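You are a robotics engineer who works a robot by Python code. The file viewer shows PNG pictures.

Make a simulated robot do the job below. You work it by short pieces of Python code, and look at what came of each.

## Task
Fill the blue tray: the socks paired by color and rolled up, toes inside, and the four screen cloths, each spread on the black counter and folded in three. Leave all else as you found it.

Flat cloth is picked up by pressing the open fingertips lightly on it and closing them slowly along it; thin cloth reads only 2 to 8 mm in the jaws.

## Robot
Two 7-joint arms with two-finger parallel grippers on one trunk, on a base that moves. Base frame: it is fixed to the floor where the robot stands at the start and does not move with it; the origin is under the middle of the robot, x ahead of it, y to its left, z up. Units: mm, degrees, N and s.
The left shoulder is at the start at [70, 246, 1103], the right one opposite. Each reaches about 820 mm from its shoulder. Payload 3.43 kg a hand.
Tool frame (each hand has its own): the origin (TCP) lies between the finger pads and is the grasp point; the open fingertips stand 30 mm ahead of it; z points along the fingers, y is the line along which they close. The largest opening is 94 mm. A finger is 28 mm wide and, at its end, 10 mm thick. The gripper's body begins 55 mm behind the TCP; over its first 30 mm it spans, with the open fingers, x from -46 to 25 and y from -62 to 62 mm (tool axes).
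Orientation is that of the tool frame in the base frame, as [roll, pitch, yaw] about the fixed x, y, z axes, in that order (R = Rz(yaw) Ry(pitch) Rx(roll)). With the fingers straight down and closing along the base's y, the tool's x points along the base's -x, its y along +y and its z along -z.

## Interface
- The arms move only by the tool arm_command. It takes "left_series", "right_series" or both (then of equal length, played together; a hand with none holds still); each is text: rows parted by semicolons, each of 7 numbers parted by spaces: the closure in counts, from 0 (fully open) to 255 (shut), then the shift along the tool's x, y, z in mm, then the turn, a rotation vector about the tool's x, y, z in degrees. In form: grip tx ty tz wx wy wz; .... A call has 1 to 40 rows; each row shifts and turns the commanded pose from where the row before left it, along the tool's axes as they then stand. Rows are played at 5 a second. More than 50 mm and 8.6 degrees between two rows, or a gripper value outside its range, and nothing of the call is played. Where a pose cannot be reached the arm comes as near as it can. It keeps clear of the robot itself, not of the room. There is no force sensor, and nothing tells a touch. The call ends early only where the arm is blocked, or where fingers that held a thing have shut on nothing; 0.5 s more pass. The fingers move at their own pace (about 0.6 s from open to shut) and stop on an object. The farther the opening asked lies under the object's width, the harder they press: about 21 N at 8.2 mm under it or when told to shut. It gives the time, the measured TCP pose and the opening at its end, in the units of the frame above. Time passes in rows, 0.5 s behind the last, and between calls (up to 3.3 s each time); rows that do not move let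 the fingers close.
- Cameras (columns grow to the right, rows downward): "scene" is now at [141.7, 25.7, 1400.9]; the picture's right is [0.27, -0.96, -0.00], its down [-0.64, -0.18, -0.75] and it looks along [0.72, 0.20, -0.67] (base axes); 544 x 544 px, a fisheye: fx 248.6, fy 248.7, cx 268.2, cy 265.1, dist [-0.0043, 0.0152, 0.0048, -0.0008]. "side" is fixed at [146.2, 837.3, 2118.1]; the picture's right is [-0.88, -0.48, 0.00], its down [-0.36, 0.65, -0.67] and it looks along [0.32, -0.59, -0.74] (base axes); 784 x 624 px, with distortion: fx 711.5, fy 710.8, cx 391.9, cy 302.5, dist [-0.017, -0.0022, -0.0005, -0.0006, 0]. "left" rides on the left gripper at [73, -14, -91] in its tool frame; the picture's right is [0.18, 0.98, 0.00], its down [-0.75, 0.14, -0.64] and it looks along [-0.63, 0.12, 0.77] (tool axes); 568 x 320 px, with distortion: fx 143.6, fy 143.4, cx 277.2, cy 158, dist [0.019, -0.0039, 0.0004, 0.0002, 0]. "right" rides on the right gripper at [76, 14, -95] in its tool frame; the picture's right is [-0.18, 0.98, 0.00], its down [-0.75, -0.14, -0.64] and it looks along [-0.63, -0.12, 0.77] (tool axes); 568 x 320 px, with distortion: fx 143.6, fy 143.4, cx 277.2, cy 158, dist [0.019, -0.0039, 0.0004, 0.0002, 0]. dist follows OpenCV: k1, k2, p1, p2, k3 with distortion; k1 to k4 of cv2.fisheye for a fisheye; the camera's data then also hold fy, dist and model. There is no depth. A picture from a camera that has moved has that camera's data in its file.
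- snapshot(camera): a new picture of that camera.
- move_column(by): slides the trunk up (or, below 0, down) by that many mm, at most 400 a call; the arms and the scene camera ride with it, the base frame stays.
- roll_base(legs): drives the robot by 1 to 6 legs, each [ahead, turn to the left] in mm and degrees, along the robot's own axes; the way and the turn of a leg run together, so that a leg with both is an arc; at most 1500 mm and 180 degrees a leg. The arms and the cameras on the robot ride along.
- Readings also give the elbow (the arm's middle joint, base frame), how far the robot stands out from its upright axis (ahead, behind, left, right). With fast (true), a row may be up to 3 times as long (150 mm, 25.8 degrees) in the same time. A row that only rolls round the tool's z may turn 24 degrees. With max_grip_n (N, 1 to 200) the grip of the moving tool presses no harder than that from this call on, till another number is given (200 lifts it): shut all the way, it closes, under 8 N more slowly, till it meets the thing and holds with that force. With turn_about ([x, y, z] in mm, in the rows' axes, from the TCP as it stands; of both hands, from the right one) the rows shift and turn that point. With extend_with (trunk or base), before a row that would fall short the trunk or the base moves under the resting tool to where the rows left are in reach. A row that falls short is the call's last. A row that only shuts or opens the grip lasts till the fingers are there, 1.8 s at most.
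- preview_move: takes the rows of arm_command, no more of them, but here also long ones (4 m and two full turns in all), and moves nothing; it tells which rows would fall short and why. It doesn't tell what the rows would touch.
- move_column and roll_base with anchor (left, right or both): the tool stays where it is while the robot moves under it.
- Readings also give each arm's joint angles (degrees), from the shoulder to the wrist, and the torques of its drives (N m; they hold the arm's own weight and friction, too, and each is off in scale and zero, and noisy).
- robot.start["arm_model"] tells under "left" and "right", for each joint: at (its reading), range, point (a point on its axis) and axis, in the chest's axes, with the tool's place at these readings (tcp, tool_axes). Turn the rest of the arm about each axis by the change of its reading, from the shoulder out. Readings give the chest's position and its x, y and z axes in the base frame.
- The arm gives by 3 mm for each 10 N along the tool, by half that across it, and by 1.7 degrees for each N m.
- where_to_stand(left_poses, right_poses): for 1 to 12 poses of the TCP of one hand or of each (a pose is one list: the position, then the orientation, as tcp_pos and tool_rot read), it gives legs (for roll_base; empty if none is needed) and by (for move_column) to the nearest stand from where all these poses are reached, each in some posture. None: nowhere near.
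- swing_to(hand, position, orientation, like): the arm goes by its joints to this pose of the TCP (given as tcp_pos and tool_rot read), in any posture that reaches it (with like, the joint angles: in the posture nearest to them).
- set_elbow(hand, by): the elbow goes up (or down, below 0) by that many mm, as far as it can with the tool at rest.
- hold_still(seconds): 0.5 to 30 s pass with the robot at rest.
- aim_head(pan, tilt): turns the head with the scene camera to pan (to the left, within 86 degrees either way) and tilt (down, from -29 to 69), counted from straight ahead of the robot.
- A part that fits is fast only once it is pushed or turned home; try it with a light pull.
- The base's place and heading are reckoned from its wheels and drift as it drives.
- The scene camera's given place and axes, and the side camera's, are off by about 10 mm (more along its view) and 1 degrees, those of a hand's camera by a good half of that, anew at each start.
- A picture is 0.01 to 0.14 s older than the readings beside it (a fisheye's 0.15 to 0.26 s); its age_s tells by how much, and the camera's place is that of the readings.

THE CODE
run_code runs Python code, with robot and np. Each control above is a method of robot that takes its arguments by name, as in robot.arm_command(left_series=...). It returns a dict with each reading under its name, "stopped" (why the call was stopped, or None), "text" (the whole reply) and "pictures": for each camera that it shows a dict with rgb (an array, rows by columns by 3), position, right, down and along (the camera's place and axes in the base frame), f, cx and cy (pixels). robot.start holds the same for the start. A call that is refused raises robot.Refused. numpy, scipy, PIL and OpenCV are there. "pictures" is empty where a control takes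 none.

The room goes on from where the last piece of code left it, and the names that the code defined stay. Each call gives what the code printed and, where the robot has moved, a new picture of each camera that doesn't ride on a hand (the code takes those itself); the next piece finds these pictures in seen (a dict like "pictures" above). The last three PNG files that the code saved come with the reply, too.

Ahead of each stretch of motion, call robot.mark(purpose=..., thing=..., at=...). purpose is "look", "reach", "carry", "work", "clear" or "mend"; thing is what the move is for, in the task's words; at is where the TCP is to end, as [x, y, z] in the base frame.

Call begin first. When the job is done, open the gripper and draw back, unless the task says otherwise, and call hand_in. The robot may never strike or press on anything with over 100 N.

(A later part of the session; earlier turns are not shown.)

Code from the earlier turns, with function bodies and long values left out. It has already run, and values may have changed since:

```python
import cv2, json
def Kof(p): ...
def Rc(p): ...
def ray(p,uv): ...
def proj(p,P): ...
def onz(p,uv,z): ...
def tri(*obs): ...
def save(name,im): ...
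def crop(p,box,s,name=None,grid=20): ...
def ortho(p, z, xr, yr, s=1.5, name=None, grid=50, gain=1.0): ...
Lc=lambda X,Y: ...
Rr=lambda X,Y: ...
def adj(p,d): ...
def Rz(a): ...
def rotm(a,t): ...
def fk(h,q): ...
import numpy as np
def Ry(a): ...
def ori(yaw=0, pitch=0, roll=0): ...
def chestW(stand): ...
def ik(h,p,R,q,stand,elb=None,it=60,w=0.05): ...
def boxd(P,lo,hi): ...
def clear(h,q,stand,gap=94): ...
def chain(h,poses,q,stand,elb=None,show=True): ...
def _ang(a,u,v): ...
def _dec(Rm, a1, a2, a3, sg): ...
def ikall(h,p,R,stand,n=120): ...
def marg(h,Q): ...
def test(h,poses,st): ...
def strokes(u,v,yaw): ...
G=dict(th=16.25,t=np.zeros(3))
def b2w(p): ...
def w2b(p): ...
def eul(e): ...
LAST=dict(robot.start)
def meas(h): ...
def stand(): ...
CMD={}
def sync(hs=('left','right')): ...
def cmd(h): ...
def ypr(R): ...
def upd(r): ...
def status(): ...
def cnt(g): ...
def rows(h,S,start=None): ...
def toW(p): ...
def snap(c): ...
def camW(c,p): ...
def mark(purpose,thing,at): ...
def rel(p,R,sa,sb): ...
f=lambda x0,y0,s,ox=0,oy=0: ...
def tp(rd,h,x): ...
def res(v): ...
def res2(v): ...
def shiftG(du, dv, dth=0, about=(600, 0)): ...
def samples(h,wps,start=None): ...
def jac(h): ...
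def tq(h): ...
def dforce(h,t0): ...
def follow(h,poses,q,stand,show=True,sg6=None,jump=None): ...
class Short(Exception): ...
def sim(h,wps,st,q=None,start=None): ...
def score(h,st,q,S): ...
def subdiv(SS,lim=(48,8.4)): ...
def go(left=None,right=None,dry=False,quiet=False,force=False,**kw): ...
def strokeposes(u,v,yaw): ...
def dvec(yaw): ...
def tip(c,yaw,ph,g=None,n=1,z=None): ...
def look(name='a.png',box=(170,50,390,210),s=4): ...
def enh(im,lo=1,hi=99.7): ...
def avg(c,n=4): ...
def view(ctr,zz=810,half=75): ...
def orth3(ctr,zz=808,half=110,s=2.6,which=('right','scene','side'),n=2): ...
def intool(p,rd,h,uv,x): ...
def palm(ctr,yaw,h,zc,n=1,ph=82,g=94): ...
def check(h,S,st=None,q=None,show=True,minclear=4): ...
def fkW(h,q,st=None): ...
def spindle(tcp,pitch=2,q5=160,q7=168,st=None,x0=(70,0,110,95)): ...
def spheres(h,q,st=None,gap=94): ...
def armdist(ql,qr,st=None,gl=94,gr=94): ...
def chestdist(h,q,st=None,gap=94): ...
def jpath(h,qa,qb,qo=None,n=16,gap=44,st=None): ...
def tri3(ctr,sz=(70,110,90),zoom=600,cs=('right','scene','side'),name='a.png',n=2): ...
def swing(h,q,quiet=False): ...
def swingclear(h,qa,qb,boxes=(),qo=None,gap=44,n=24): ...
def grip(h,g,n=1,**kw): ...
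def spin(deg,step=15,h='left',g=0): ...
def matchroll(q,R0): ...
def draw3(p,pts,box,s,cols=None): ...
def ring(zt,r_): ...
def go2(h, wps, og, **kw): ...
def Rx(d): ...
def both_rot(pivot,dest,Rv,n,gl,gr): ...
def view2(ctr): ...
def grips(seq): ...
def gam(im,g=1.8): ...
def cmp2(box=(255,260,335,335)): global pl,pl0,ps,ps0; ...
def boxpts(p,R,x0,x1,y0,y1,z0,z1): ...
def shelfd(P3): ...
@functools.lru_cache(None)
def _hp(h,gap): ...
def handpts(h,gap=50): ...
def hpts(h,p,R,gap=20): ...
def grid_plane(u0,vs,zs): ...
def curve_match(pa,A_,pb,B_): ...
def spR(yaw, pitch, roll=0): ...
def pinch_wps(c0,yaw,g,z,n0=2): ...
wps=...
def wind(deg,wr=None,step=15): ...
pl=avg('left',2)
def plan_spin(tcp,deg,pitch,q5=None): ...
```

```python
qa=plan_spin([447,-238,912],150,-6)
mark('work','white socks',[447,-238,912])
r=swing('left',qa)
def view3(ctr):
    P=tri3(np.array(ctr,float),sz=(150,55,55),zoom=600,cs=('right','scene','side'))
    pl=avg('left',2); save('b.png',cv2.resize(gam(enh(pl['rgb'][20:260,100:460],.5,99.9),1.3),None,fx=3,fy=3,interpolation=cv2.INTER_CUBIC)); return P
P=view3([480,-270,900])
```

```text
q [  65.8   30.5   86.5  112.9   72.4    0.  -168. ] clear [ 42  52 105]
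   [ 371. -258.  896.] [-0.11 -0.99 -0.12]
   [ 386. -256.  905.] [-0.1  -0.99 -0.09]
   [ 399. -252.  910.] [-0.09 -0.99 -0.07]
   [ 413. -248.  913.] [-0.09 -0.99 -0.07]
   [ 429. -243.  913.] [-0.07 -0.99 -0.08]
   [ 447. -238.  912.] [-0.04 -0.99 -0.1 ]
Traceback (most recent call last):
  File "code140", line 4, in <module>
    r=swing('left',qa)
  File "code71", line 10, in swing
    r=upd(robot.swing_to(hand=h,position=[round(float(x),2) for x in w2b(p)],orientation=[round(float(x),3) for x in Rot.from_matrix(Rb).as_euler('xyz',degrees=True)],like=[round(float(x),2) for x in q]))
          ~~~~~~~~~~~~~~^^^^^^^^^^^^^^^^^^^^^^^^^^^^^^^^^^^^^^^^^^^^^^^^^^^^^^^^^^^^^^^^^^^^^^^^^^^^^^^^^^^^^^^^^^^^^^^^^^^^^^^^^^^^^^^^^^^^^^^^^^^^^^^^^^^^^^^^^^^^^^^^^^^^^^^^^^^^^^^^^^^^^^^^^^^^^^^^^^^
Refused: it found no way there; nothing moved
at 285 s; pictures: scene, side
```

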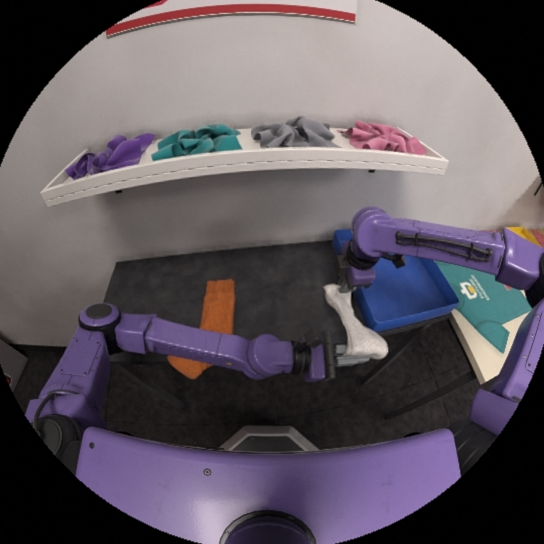

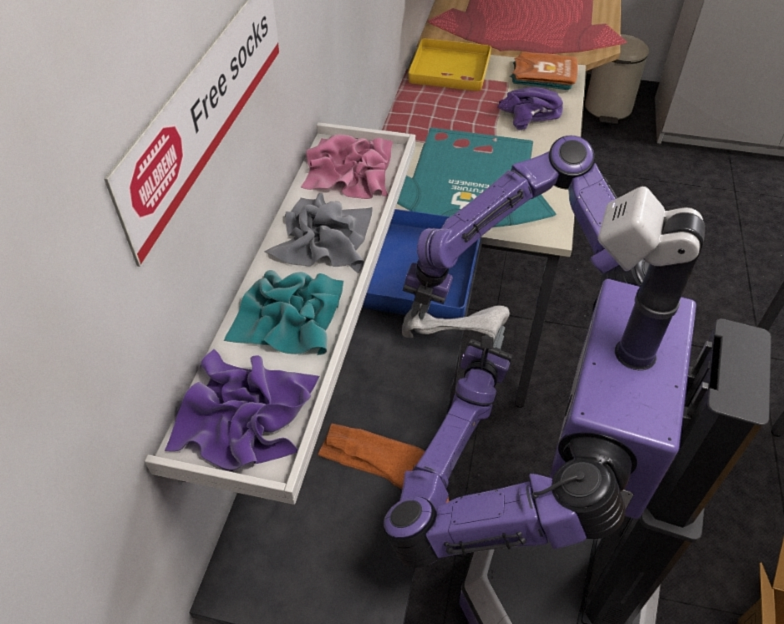

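```python
def try_swing(cands):
    for tcp,deg,pitch,q5 in cands:
        qa=plan_spin(tcp,deg,pitch,q5)
        try:
            return swing('left',qa)
        except robot.Refused as ex: print('REFUSED',ex)
r=try_swing([([447,-238,918],150,-6,30),([447,-238,925],150,-7,10)])
if r is not None: P=view3([480,-270,900]) if 'view3' in globals() else None
def view3(ctr):
    P=tri3(np.array(ctr,float),sz=(150,55,55),zoom=600,cs=('right','scene','side'))
    pl=avg('left',2); save('b.png',cv2.resize(gam(enh(pl['rgb'][20:260,100:460],.5,99.9),1.3),None,fx=3,fy=3,interpolation=cv2.INTER_CUBIC)); return P
P=view3([480,-270,900])
```

```text
q [  67.1   30.5   86.2  113.3   30.     0.  -124.6] clear [ 45  51 104]
   [ 371. -258.  896.] [-0.11 -0.99 -0.12]
   [ 384. -256.  909.] [-0.1  -0.99 -0.07]
   [ 396. -252.  916.] [-0.11 -0.99 -0.05]
   [ 409. -248.  918.] [-0.11 -0.99 -0.06]
   [ 426. -243.  918.] [-0.09 -0.99 -0.08]
   [ 447. -238.  918.] [-0.05 -0.99 -0.1 ]
REFUSED it found no way there; nothing moved
q [  70.7   30.5   84.4  113.8   10.     0.  -101.6] clear [ 51  49 104]
   [ 371. -258.  896.] [-0.11 -0.99 -0.12]
   [ 384. -256.  911.] [-0.11 -0.99 -0.07]
   [ 394. -252.  919.] [-0.13 -0.99 -0.05]
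   [ 407. -247.  922.] [-0.13 -0.99 -0.07]
   [ 424. -243.  922.] [-0.11 -0.99 -0.1 ]
   [ 447. -238.  925.] [-0.06 -0.99 -0.12]
REFUSED it found no way there; nothing moved
at 285 s; pictures: scene, side, a.png, b.png
```

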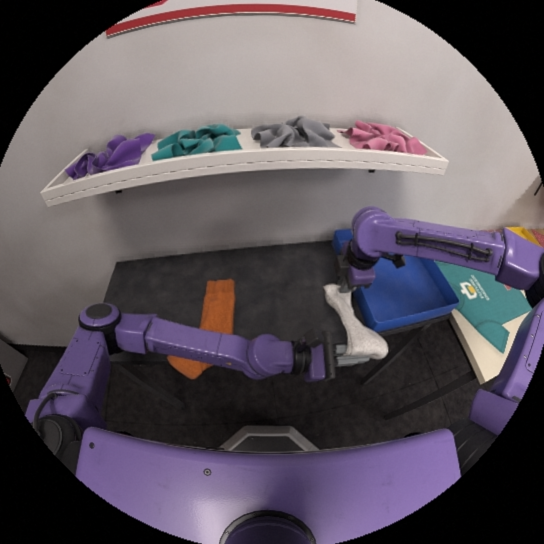

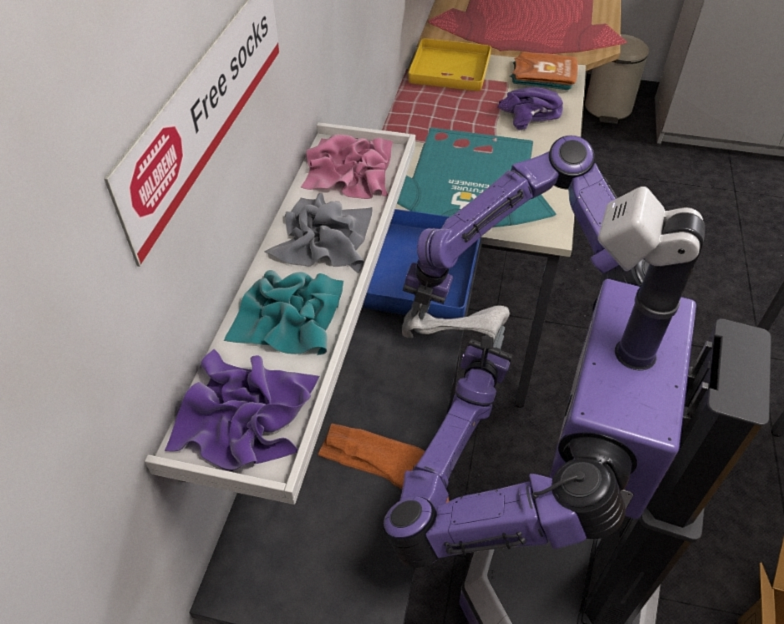

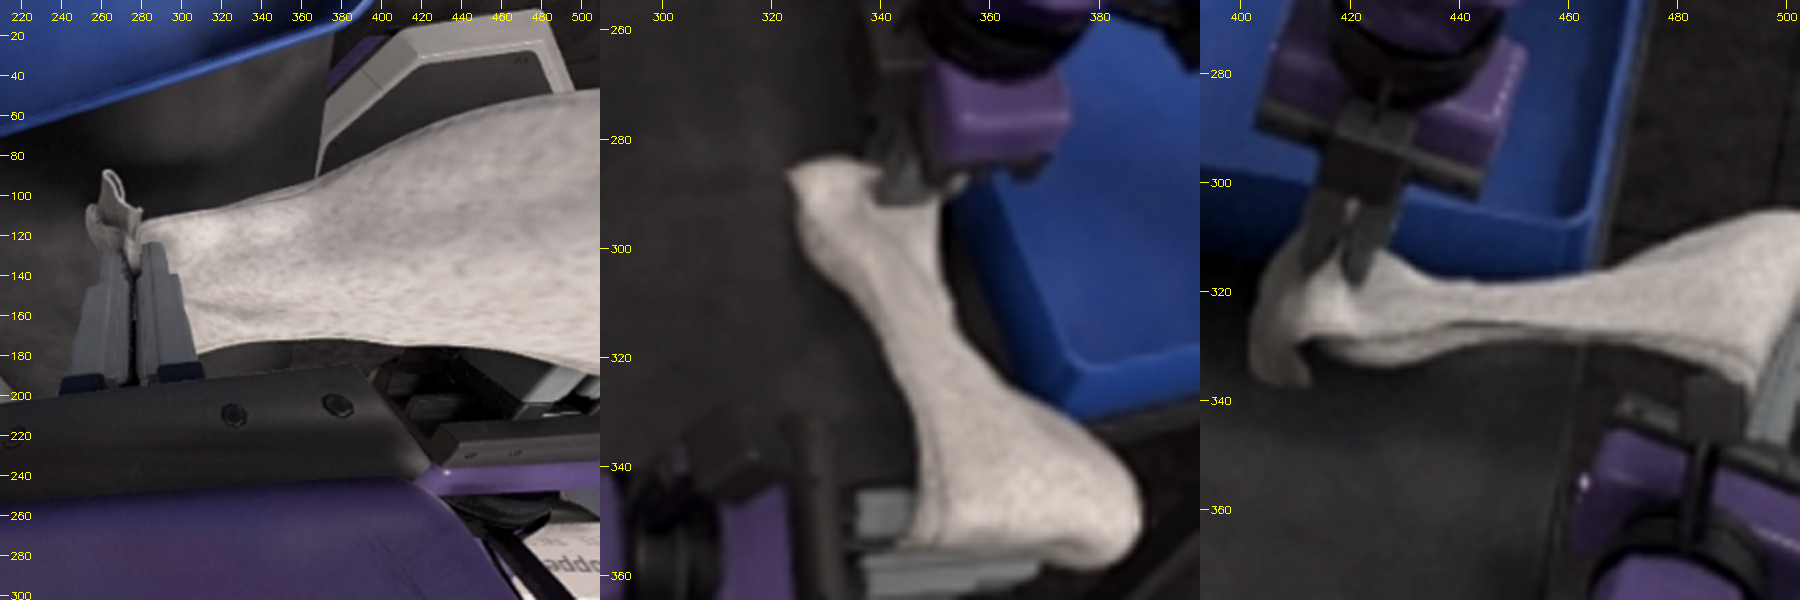

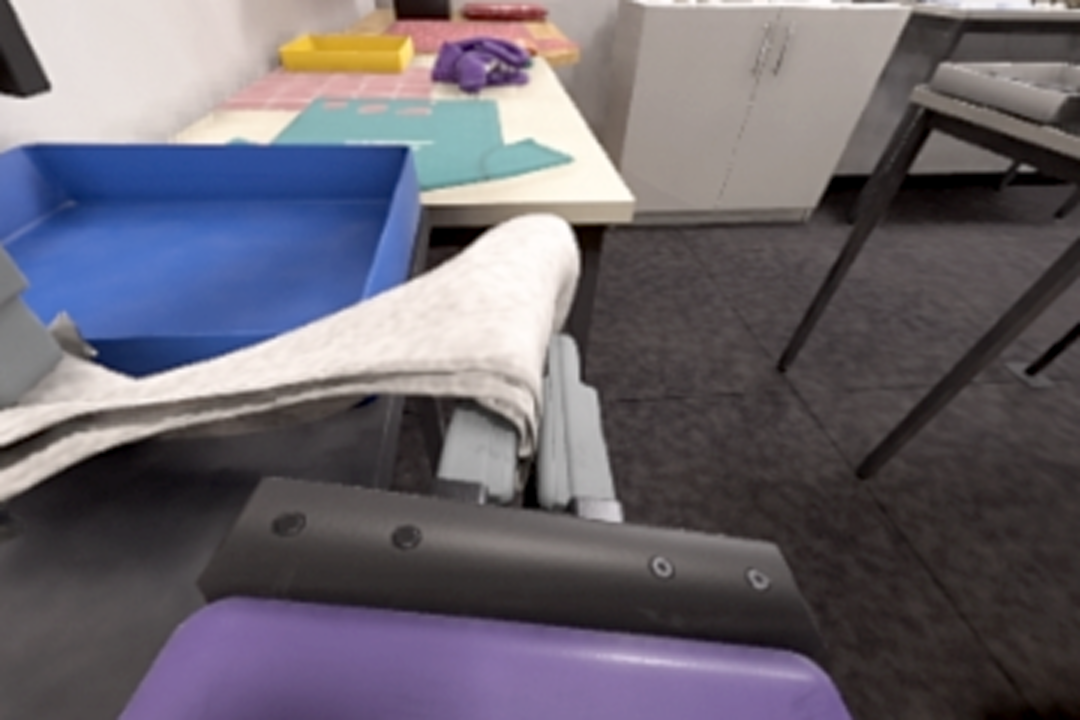

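```python
r=try_swing([([414,-246,910],85,-6,100),([414,-246,916],85,-7,140)])
P=view3([460,-270,900])
```

```text
q [  65.9   28.6   84.7  114.5  100.     0.  -131.1] clear [ 55  67 109]
   [ 371. -258.  896.] [-0.11 -0.99 -0.12]
   [ 379. -257.  903.] [-0.11 -0.99 -0.1 ]
   [ 387. -254.  907.] [-0.11 -0.99 -0.08]
   [ 395. -252.  910.] [-0.12 -0.99 -0.08]
   [ 404. -249.  911.] [-0.12 -0.99 -0.09]
   [ 414. -246.  910.] [-0.11 -0.99 -0.1 ]
[]
t 287.1 stand [  84.1  -38.2   -7.9 1089. ]
left [ 414.3 -246.   909.6] ypr [-42.9  36.5 -82.4] gap 10.0 dcmd [0. 0. 0.] q [  68.   28.   83.  115.  102.   -1. -131.] ('top', 57, array([447., 273., 983.]))
right [ 545.7 -291.9  922.3] ypr [ 86.3  -0.2 -10. ] gap 7.3 dcmd [-0.1 -0.3 -0.2] q [126.  47.  53. 113. -58. -79. -13.] ('shelf', 62, array([ 276., -510., 1201.]))
at 287 s; pictures: scene, side, a.png, b.png
```

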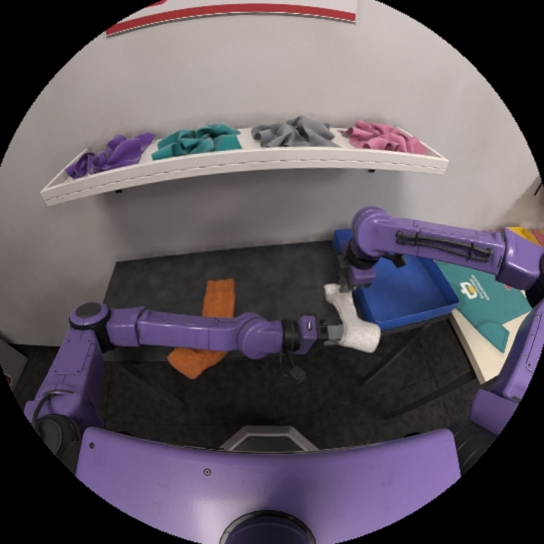

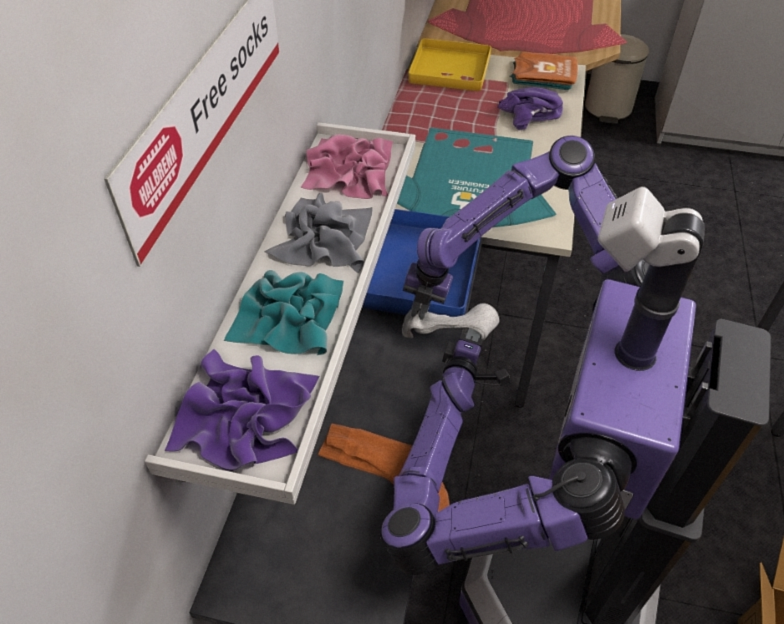

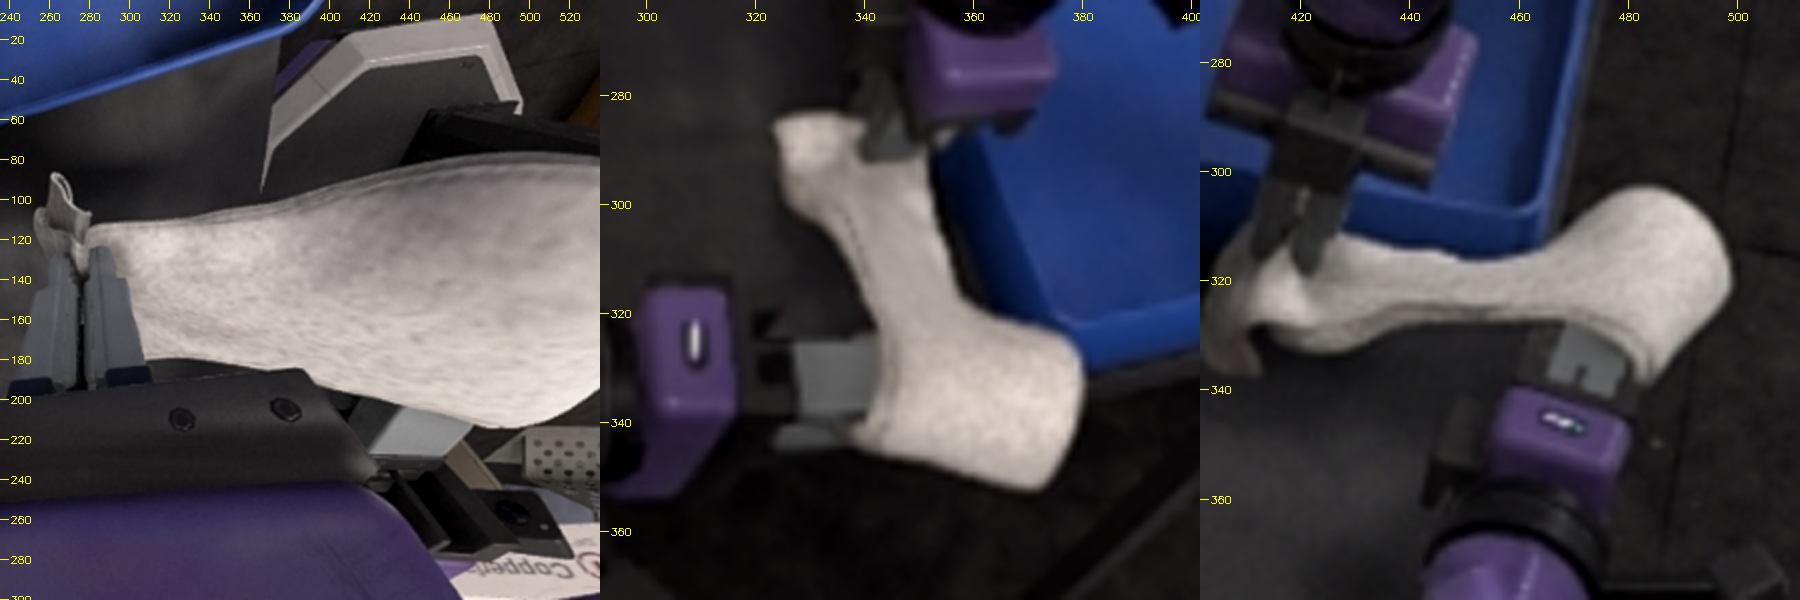

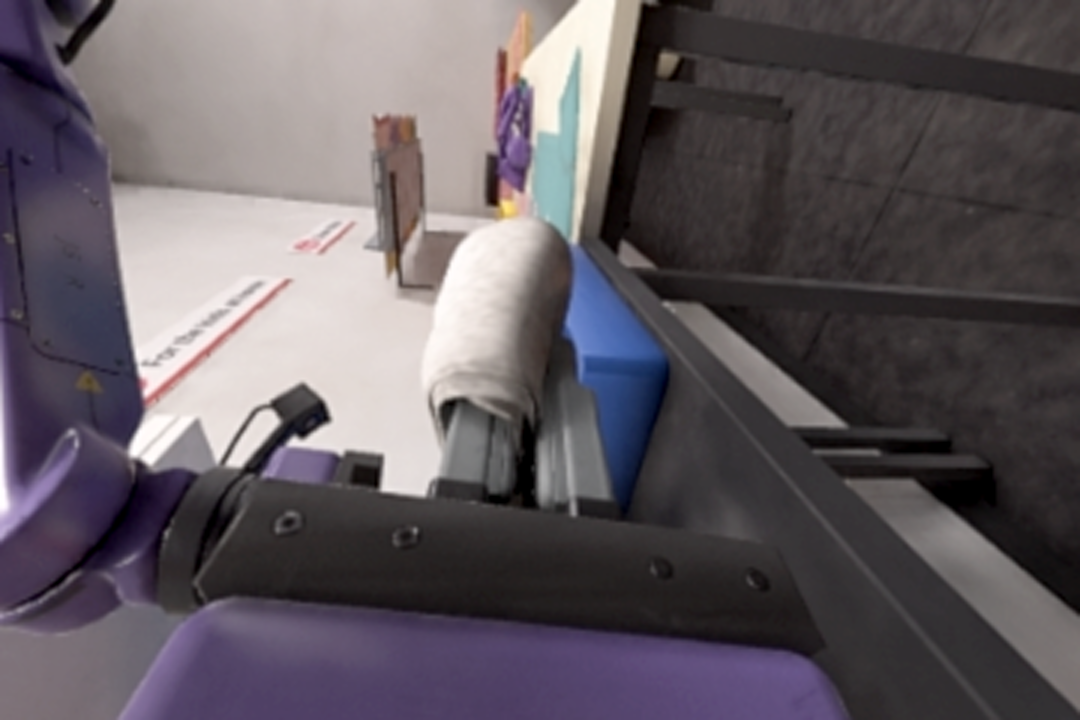

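```python
go(right=[tip([552,-291],86,-10,0,n=3,z=932)])
r=try_swing([([454,-244,930],90,-6,20),([454,-244,938],80,-6,40)])
P=view3([490,-270,925])
```

```text
t 288.3 stand [  83.9  -38.4   -7.9 1088.9]
left [ 413.8 -246.4  910. ] ypr [-43.5  37.1 -82.4] gap 10.0 dcmd [-0.5 -0.4  0.4] q [  68.   28.   83.  115.  102.   -2. -131.] ('top', 56, array([448., 273., 985.]))
right [ 546.1 -291.1  961.3] ypr [ 86.3  -0.2 -10.1] gap 7.3 dcmd [-0.7 -0.5 -0.2] q [130.  46.  54. 112. -51. -83. -14.] ('shelf', 45, array([ 268., -507., 1217.]))
q [  70.    29.5   85.9  112.4   20.     0.  -136.8] clear [ 34  48 111]
   [ 413. -246.  910.] [-0.11 -0.99 -0.11]
   [ 421. -246.  914.] [-0.1  -0.99 -0.1 ]
   [ 428. -246.  918.] [-0.09 -0.99 -0.1 ]
   [ 436. -245.  922.] [-0.08 -0.99 -0.1 ]
   [ 445. -245.  926.] [-0.06 -0.99 -0.11]
   [ 454. -244.  930.] [-0.05 -0.99 -0.1 ]
[]
t 290.9 stand [  84.   -38.4   -7.9 1089.3]
left [ 454.3 -244.   929.2] ypr [-93.2  84.    5.2] gap 10.0 dcmd [0. 0. 0.] q [  70.   30.   86.  112.   37.   -0. -154.] ('top', 36, array([451., 277., 996.]))
right [ 546.9 -291.   961.3] ypr [ 86.3  -0.2 -10. ] gap 7.3 dcmd [ 0.1 -0.4 -0.2] q [130.  46.  54. 112. -51. -83. -14.] ('shelf', 44, array([ 268., -507., 1217.]))
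at 291 s; pictures: scene, side, a.png, b.png
```

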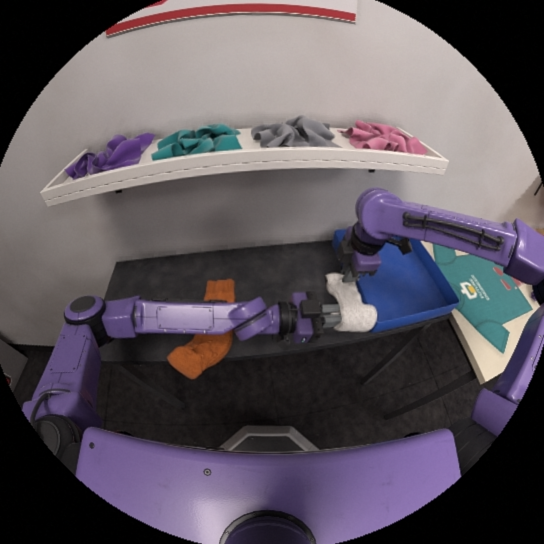

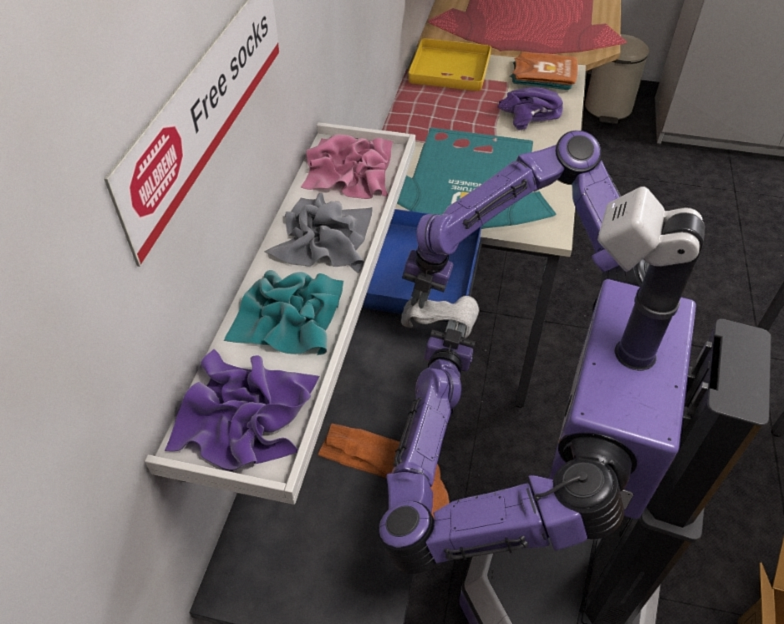

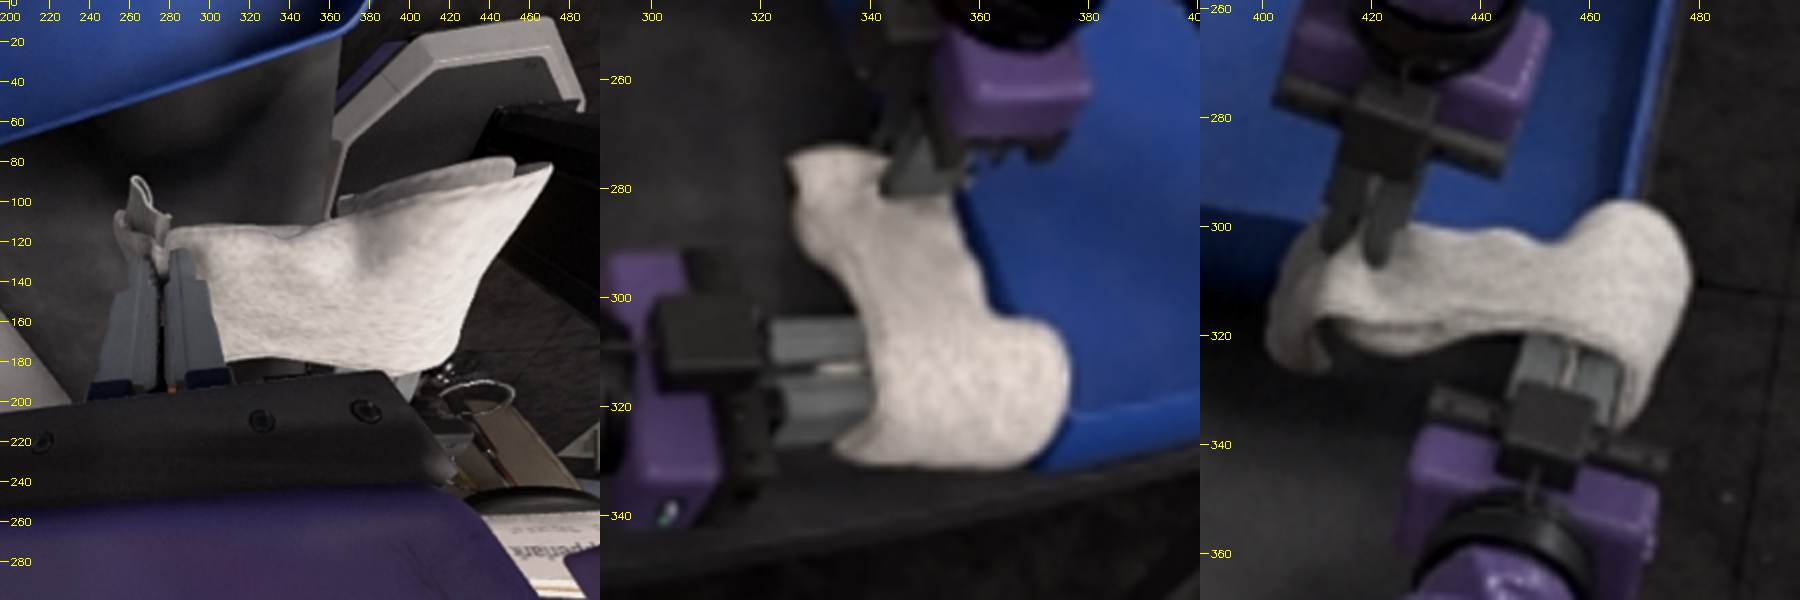

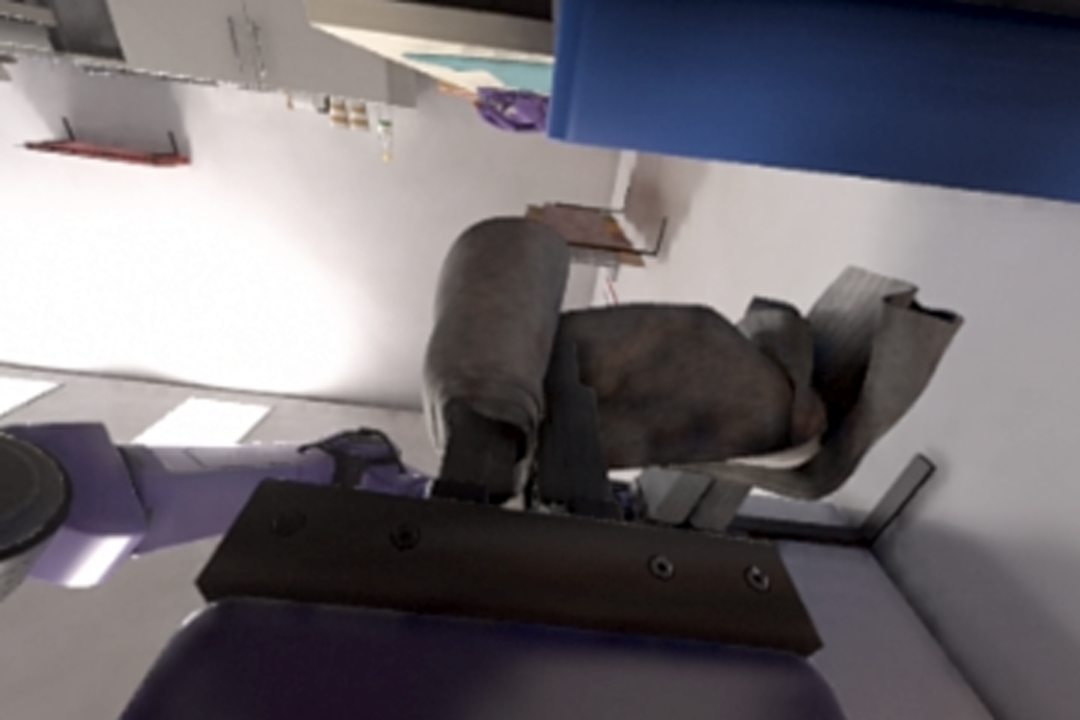

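```python
r=try_swing([([495,-249,930],90,-6,-40),([490,-246,936],80,-6,-30)])
P=view3([510,-270,925])
```

```text
q [  69.8   28.1   87.5  107.   -40.     0.  -166.2] clear [ 28  12 172]
   [ 454. -244.  930.] [-0.05 -0.99 -0.1 ]
   [ 462. -245.  930.] [-0.03 -0.99 -0.1 ]
   [ 470. -246.  929.] [-0.02 -0.99 -0.11]
   [ 479. -247.  929.] [-0.   -0.99 -0.11]
   [ 487. -248.  930.] [ 0.01 -0.99 -0.11]
   [ 495. -249.  930.] [ 0.03 -0.99 -0.1 ]
[]
t 293.2 stand [  84.   -38.5   -7.9 1089.3]
left [ 495.6 -249.1  929.4] ypr [139.2 -42.1  81.9] gap 9.7 dcmd [0. 0. 0.] q [  70.   28.   88.  107.  -33.   -0. -173.] ('top', 72, array([452., 270., 995.]))
right [ 546.8 -291.1  961.6] ypr [ 86.3  -0.2 -10. ] gap 7.3 dcmd [-0.  -0.5  0.1] q [130.  46.  54. 112. -51. -83. -14.] ('shelf', 43, array([ 268., -507., 1218.]))
at 293 s; pictures: scene, side, a.png, b.png
```

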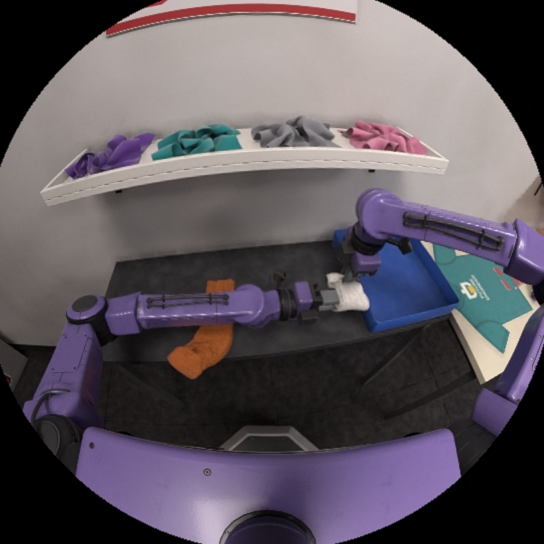

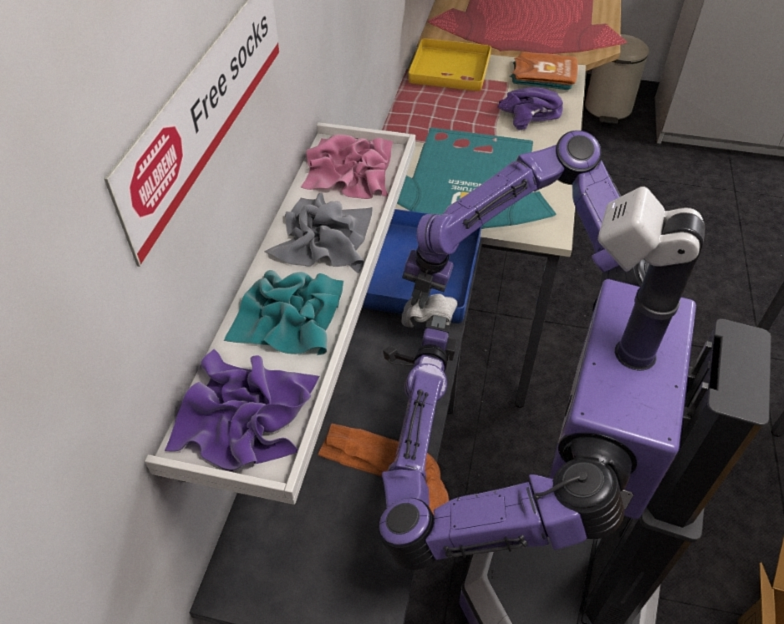

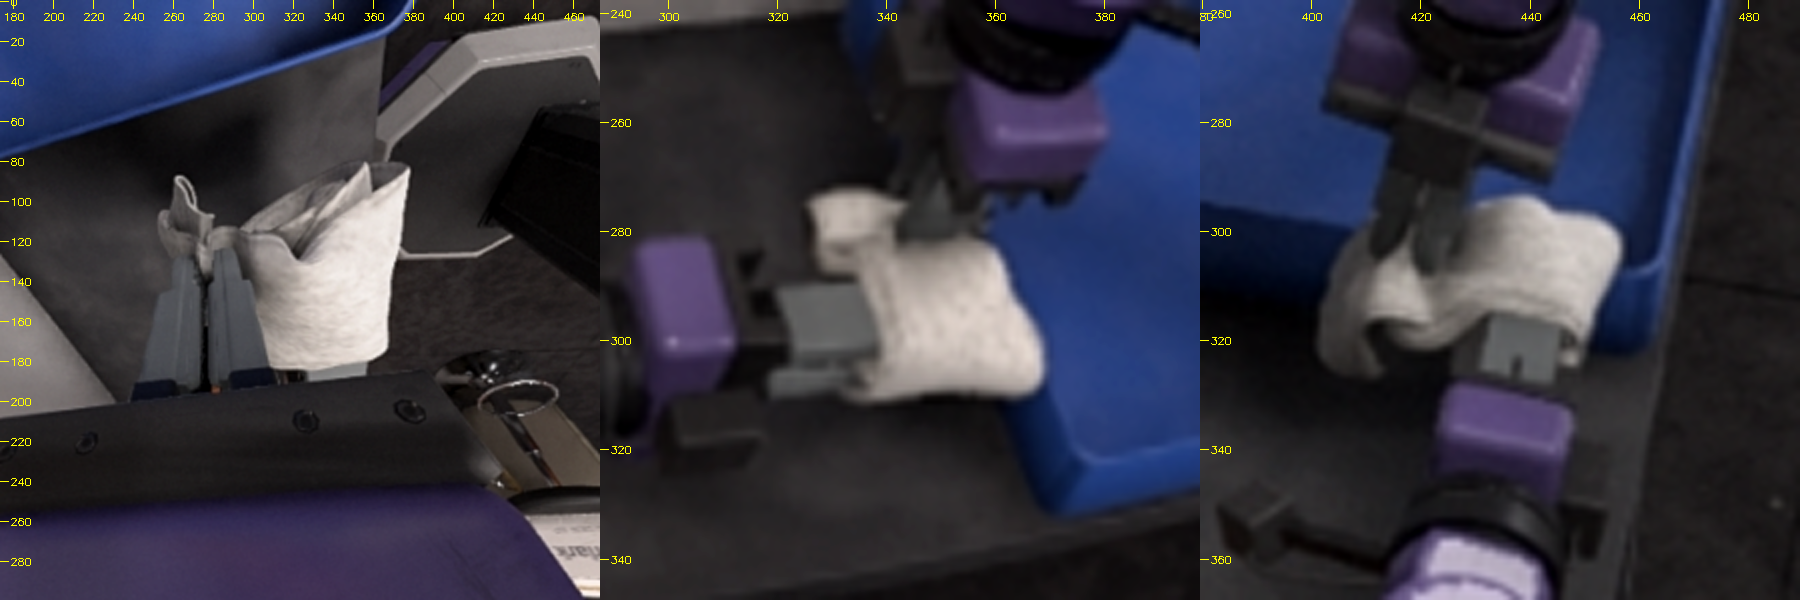

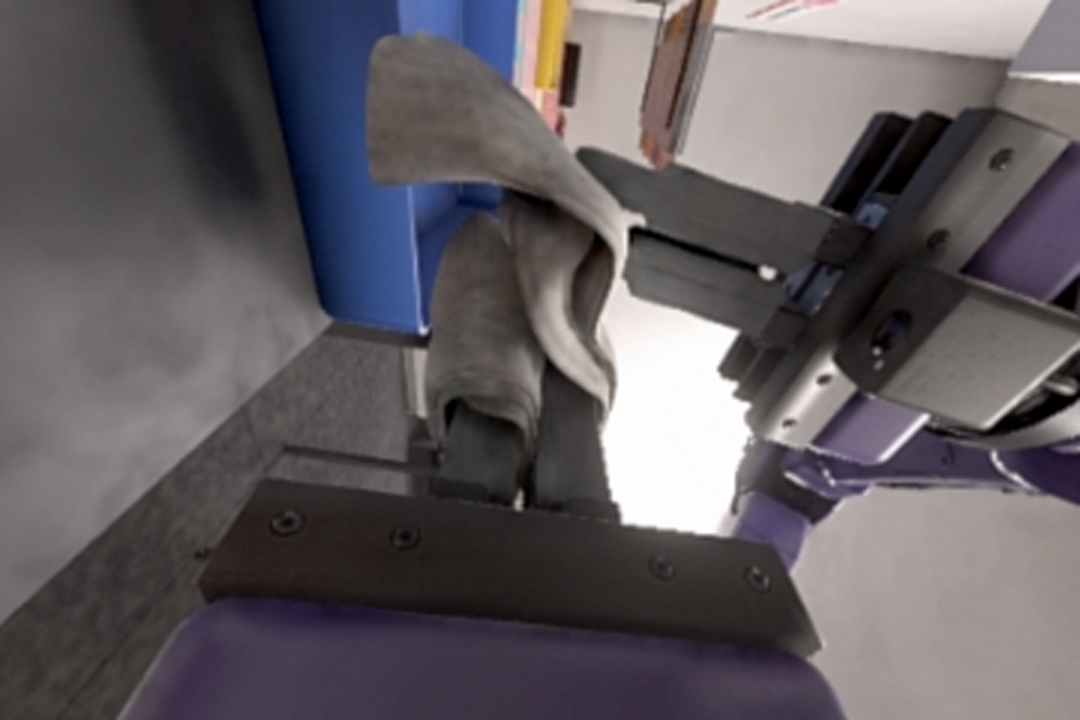

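```python
mark('reach','white sock roll',[495,-298,940])
wps=[tip([552,-291],86,-10,32,n=2,z=932.5),tip([552,-293],86,-10,50,n=2,z=958),tip([530,-298],88,-6,70,n=2,z=985),tip([498,-301],91,0,84,n=3,z=987)]
print(go(right=wps,dry=True)); go2('right',wps,0)
P=view3([505,-280,920]); import shutil; shutil.copy('a.png','c.png')
```

```text
right step [18.4  2.2] added 0 right rows 9 bad [] clear (('shelf', 38), 3) margin 30.0 J1 maxdq 5.0 qend [140.  48.  52. 113. -30. -98. -18.] elb [ 238. -511. 1240.]
True
t 295.8 stand [  84.2  -38.5   -7.9 1088.6]
left [ 495.1 -249.2  929.4] ypr [138.7 -42.7  81.9] gap 9.7 dcmd [-0.4 -0.1  0. ] q [  70.   28.   88.  107.  -33.    0. -174.] ('top', 71, array([452., 270., 994.]))
right [ 498.6 -301.7 1016.8] ypr [91.4 -0.1 -0.1] gap 84.5 dcmd [ 0.6 -0.7 -0.2] q [ 139.   49.   54.  113.  -30. -100.  -17.] ('shelf', 54, array([ 239., -514., 1234.]))
at 296 s; pictures: scene, side, a.png, b.png, c.png
```

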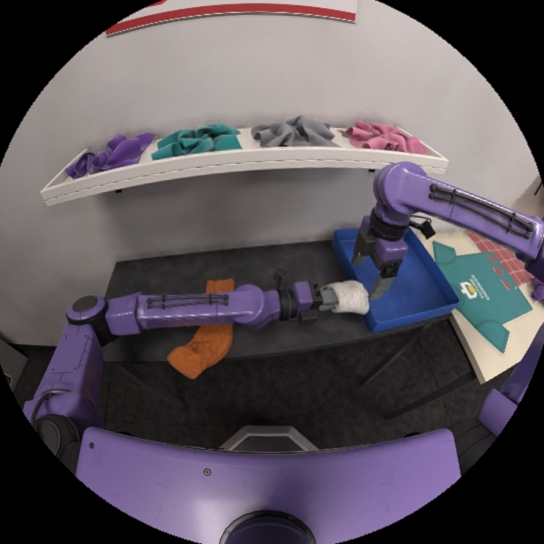

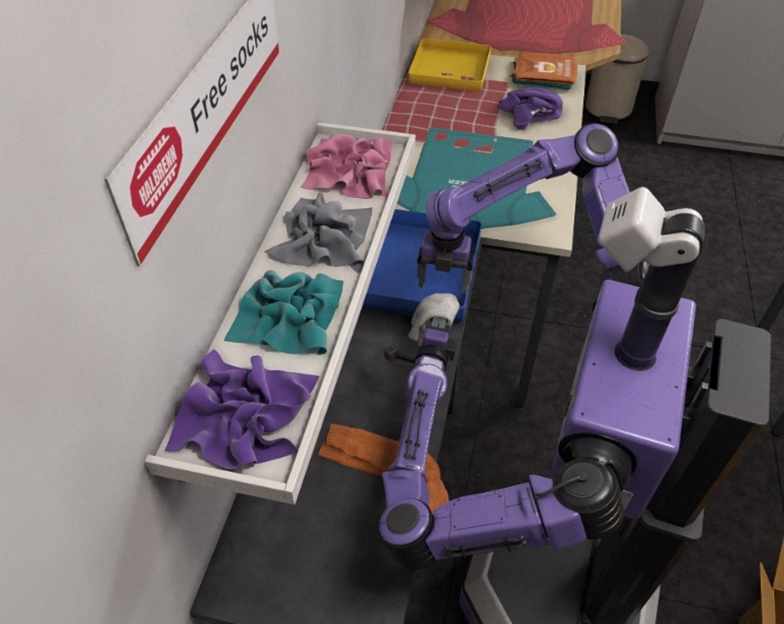

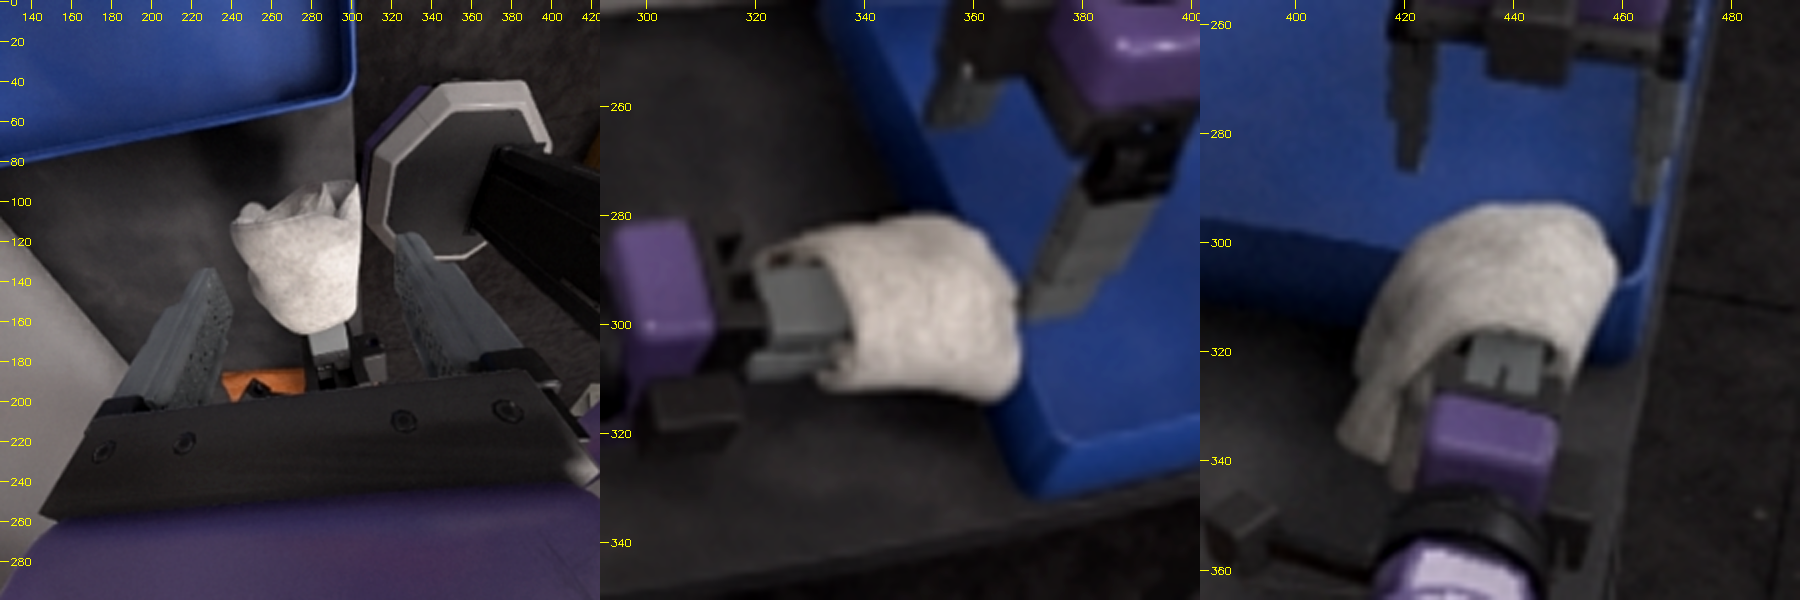

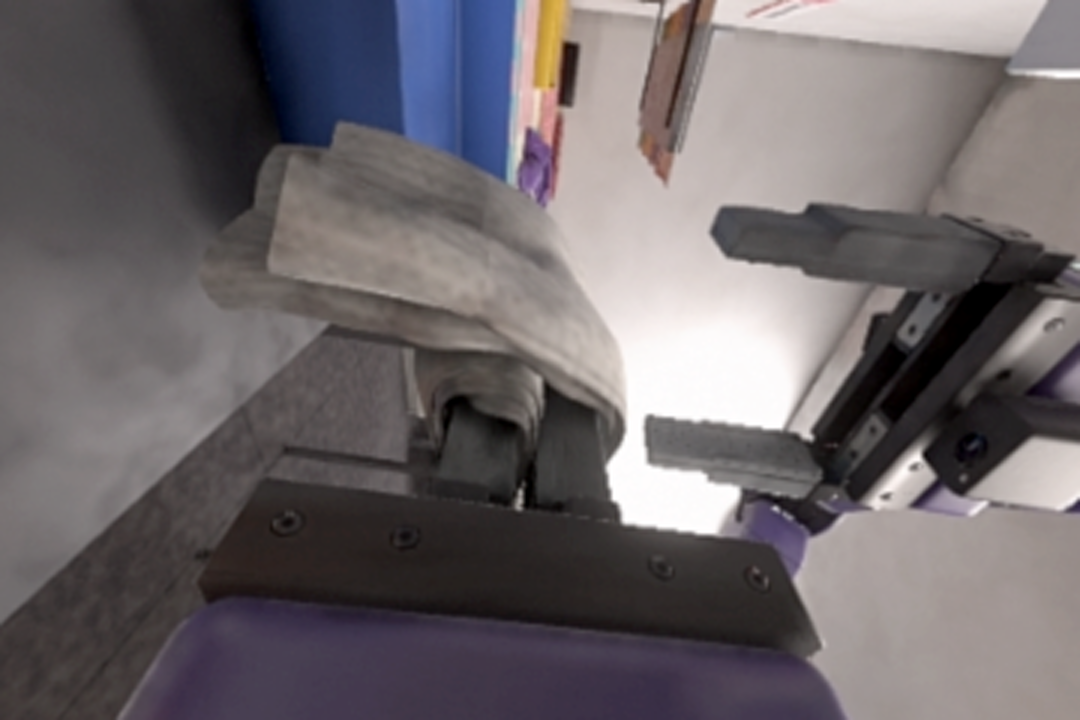

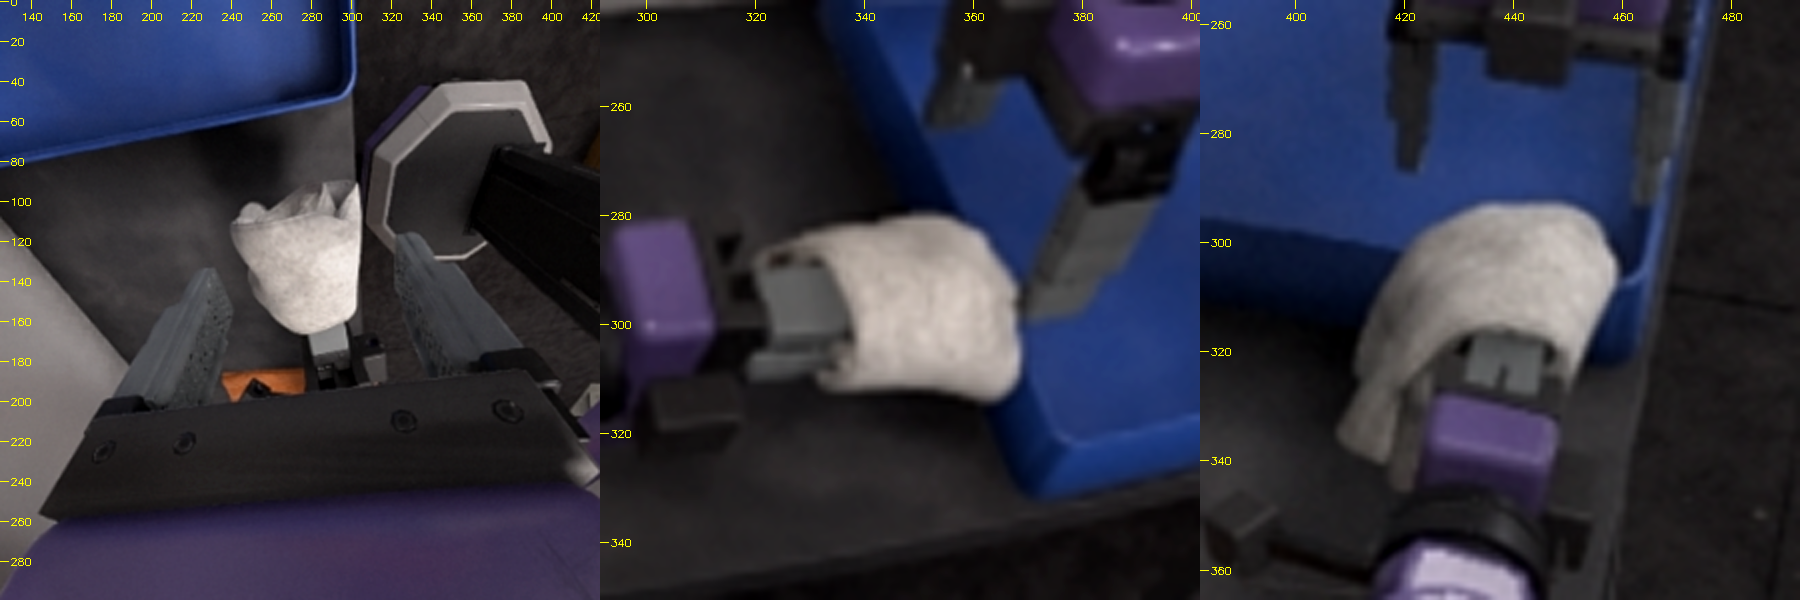

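```python
mark('work','white socks',[495,-249,930])
r=try_swing([([495,-249,930],85,-14,-125),([495,-249,934],80,-10,-120)])
P=view3([505,-280,915])
```

```text
q [  85.7   26.1   75.9  107.1 -125.     0.  -153.4] clear [ 70  42 184]
   [ 494. -249.  929.] [ 0.03 -0.99 -0.1 ]
   [ 493. -251.  930.] [ 0.01 -0.99 -0.13]
   [ 492. -251.  930.] [ 0.   -0.99 -0.16]
   [ 492. -251.  931.] [-0.   -0.98 -0.18]
   [ 493. -250.  930.] [-0.01 -0.98 -0.21]
   [ 495. -249.  930.] [-0.01 -0.97 -0.24]
REFUSED it found no way there; nothing moved
q [  78.9   27.5   81.4  107.4 -120.     0.  -158.9] clear [ 70  41 184]
   [ 494. -249.  929.] [ 0.03 -0.99 -0.1 ]
   [ 494. -250.  930.] [ 0.02 -0.99 -0.12]
   [ 494. -250.  931.] [ 0.02 -0.99 -0.13]
   [ 494. -250.  932.] [ 0.01 -0.99 -0.14]
   [ 494. -249.  933.] [ 0.01 -0.99 -0.16]
   [ 495. -249.  934.] [ 0.   -0.98 -0.17]
REFUSED it found no way there; nothing moved
at 296 s; pictures: scene, side, a.png, b.png
```

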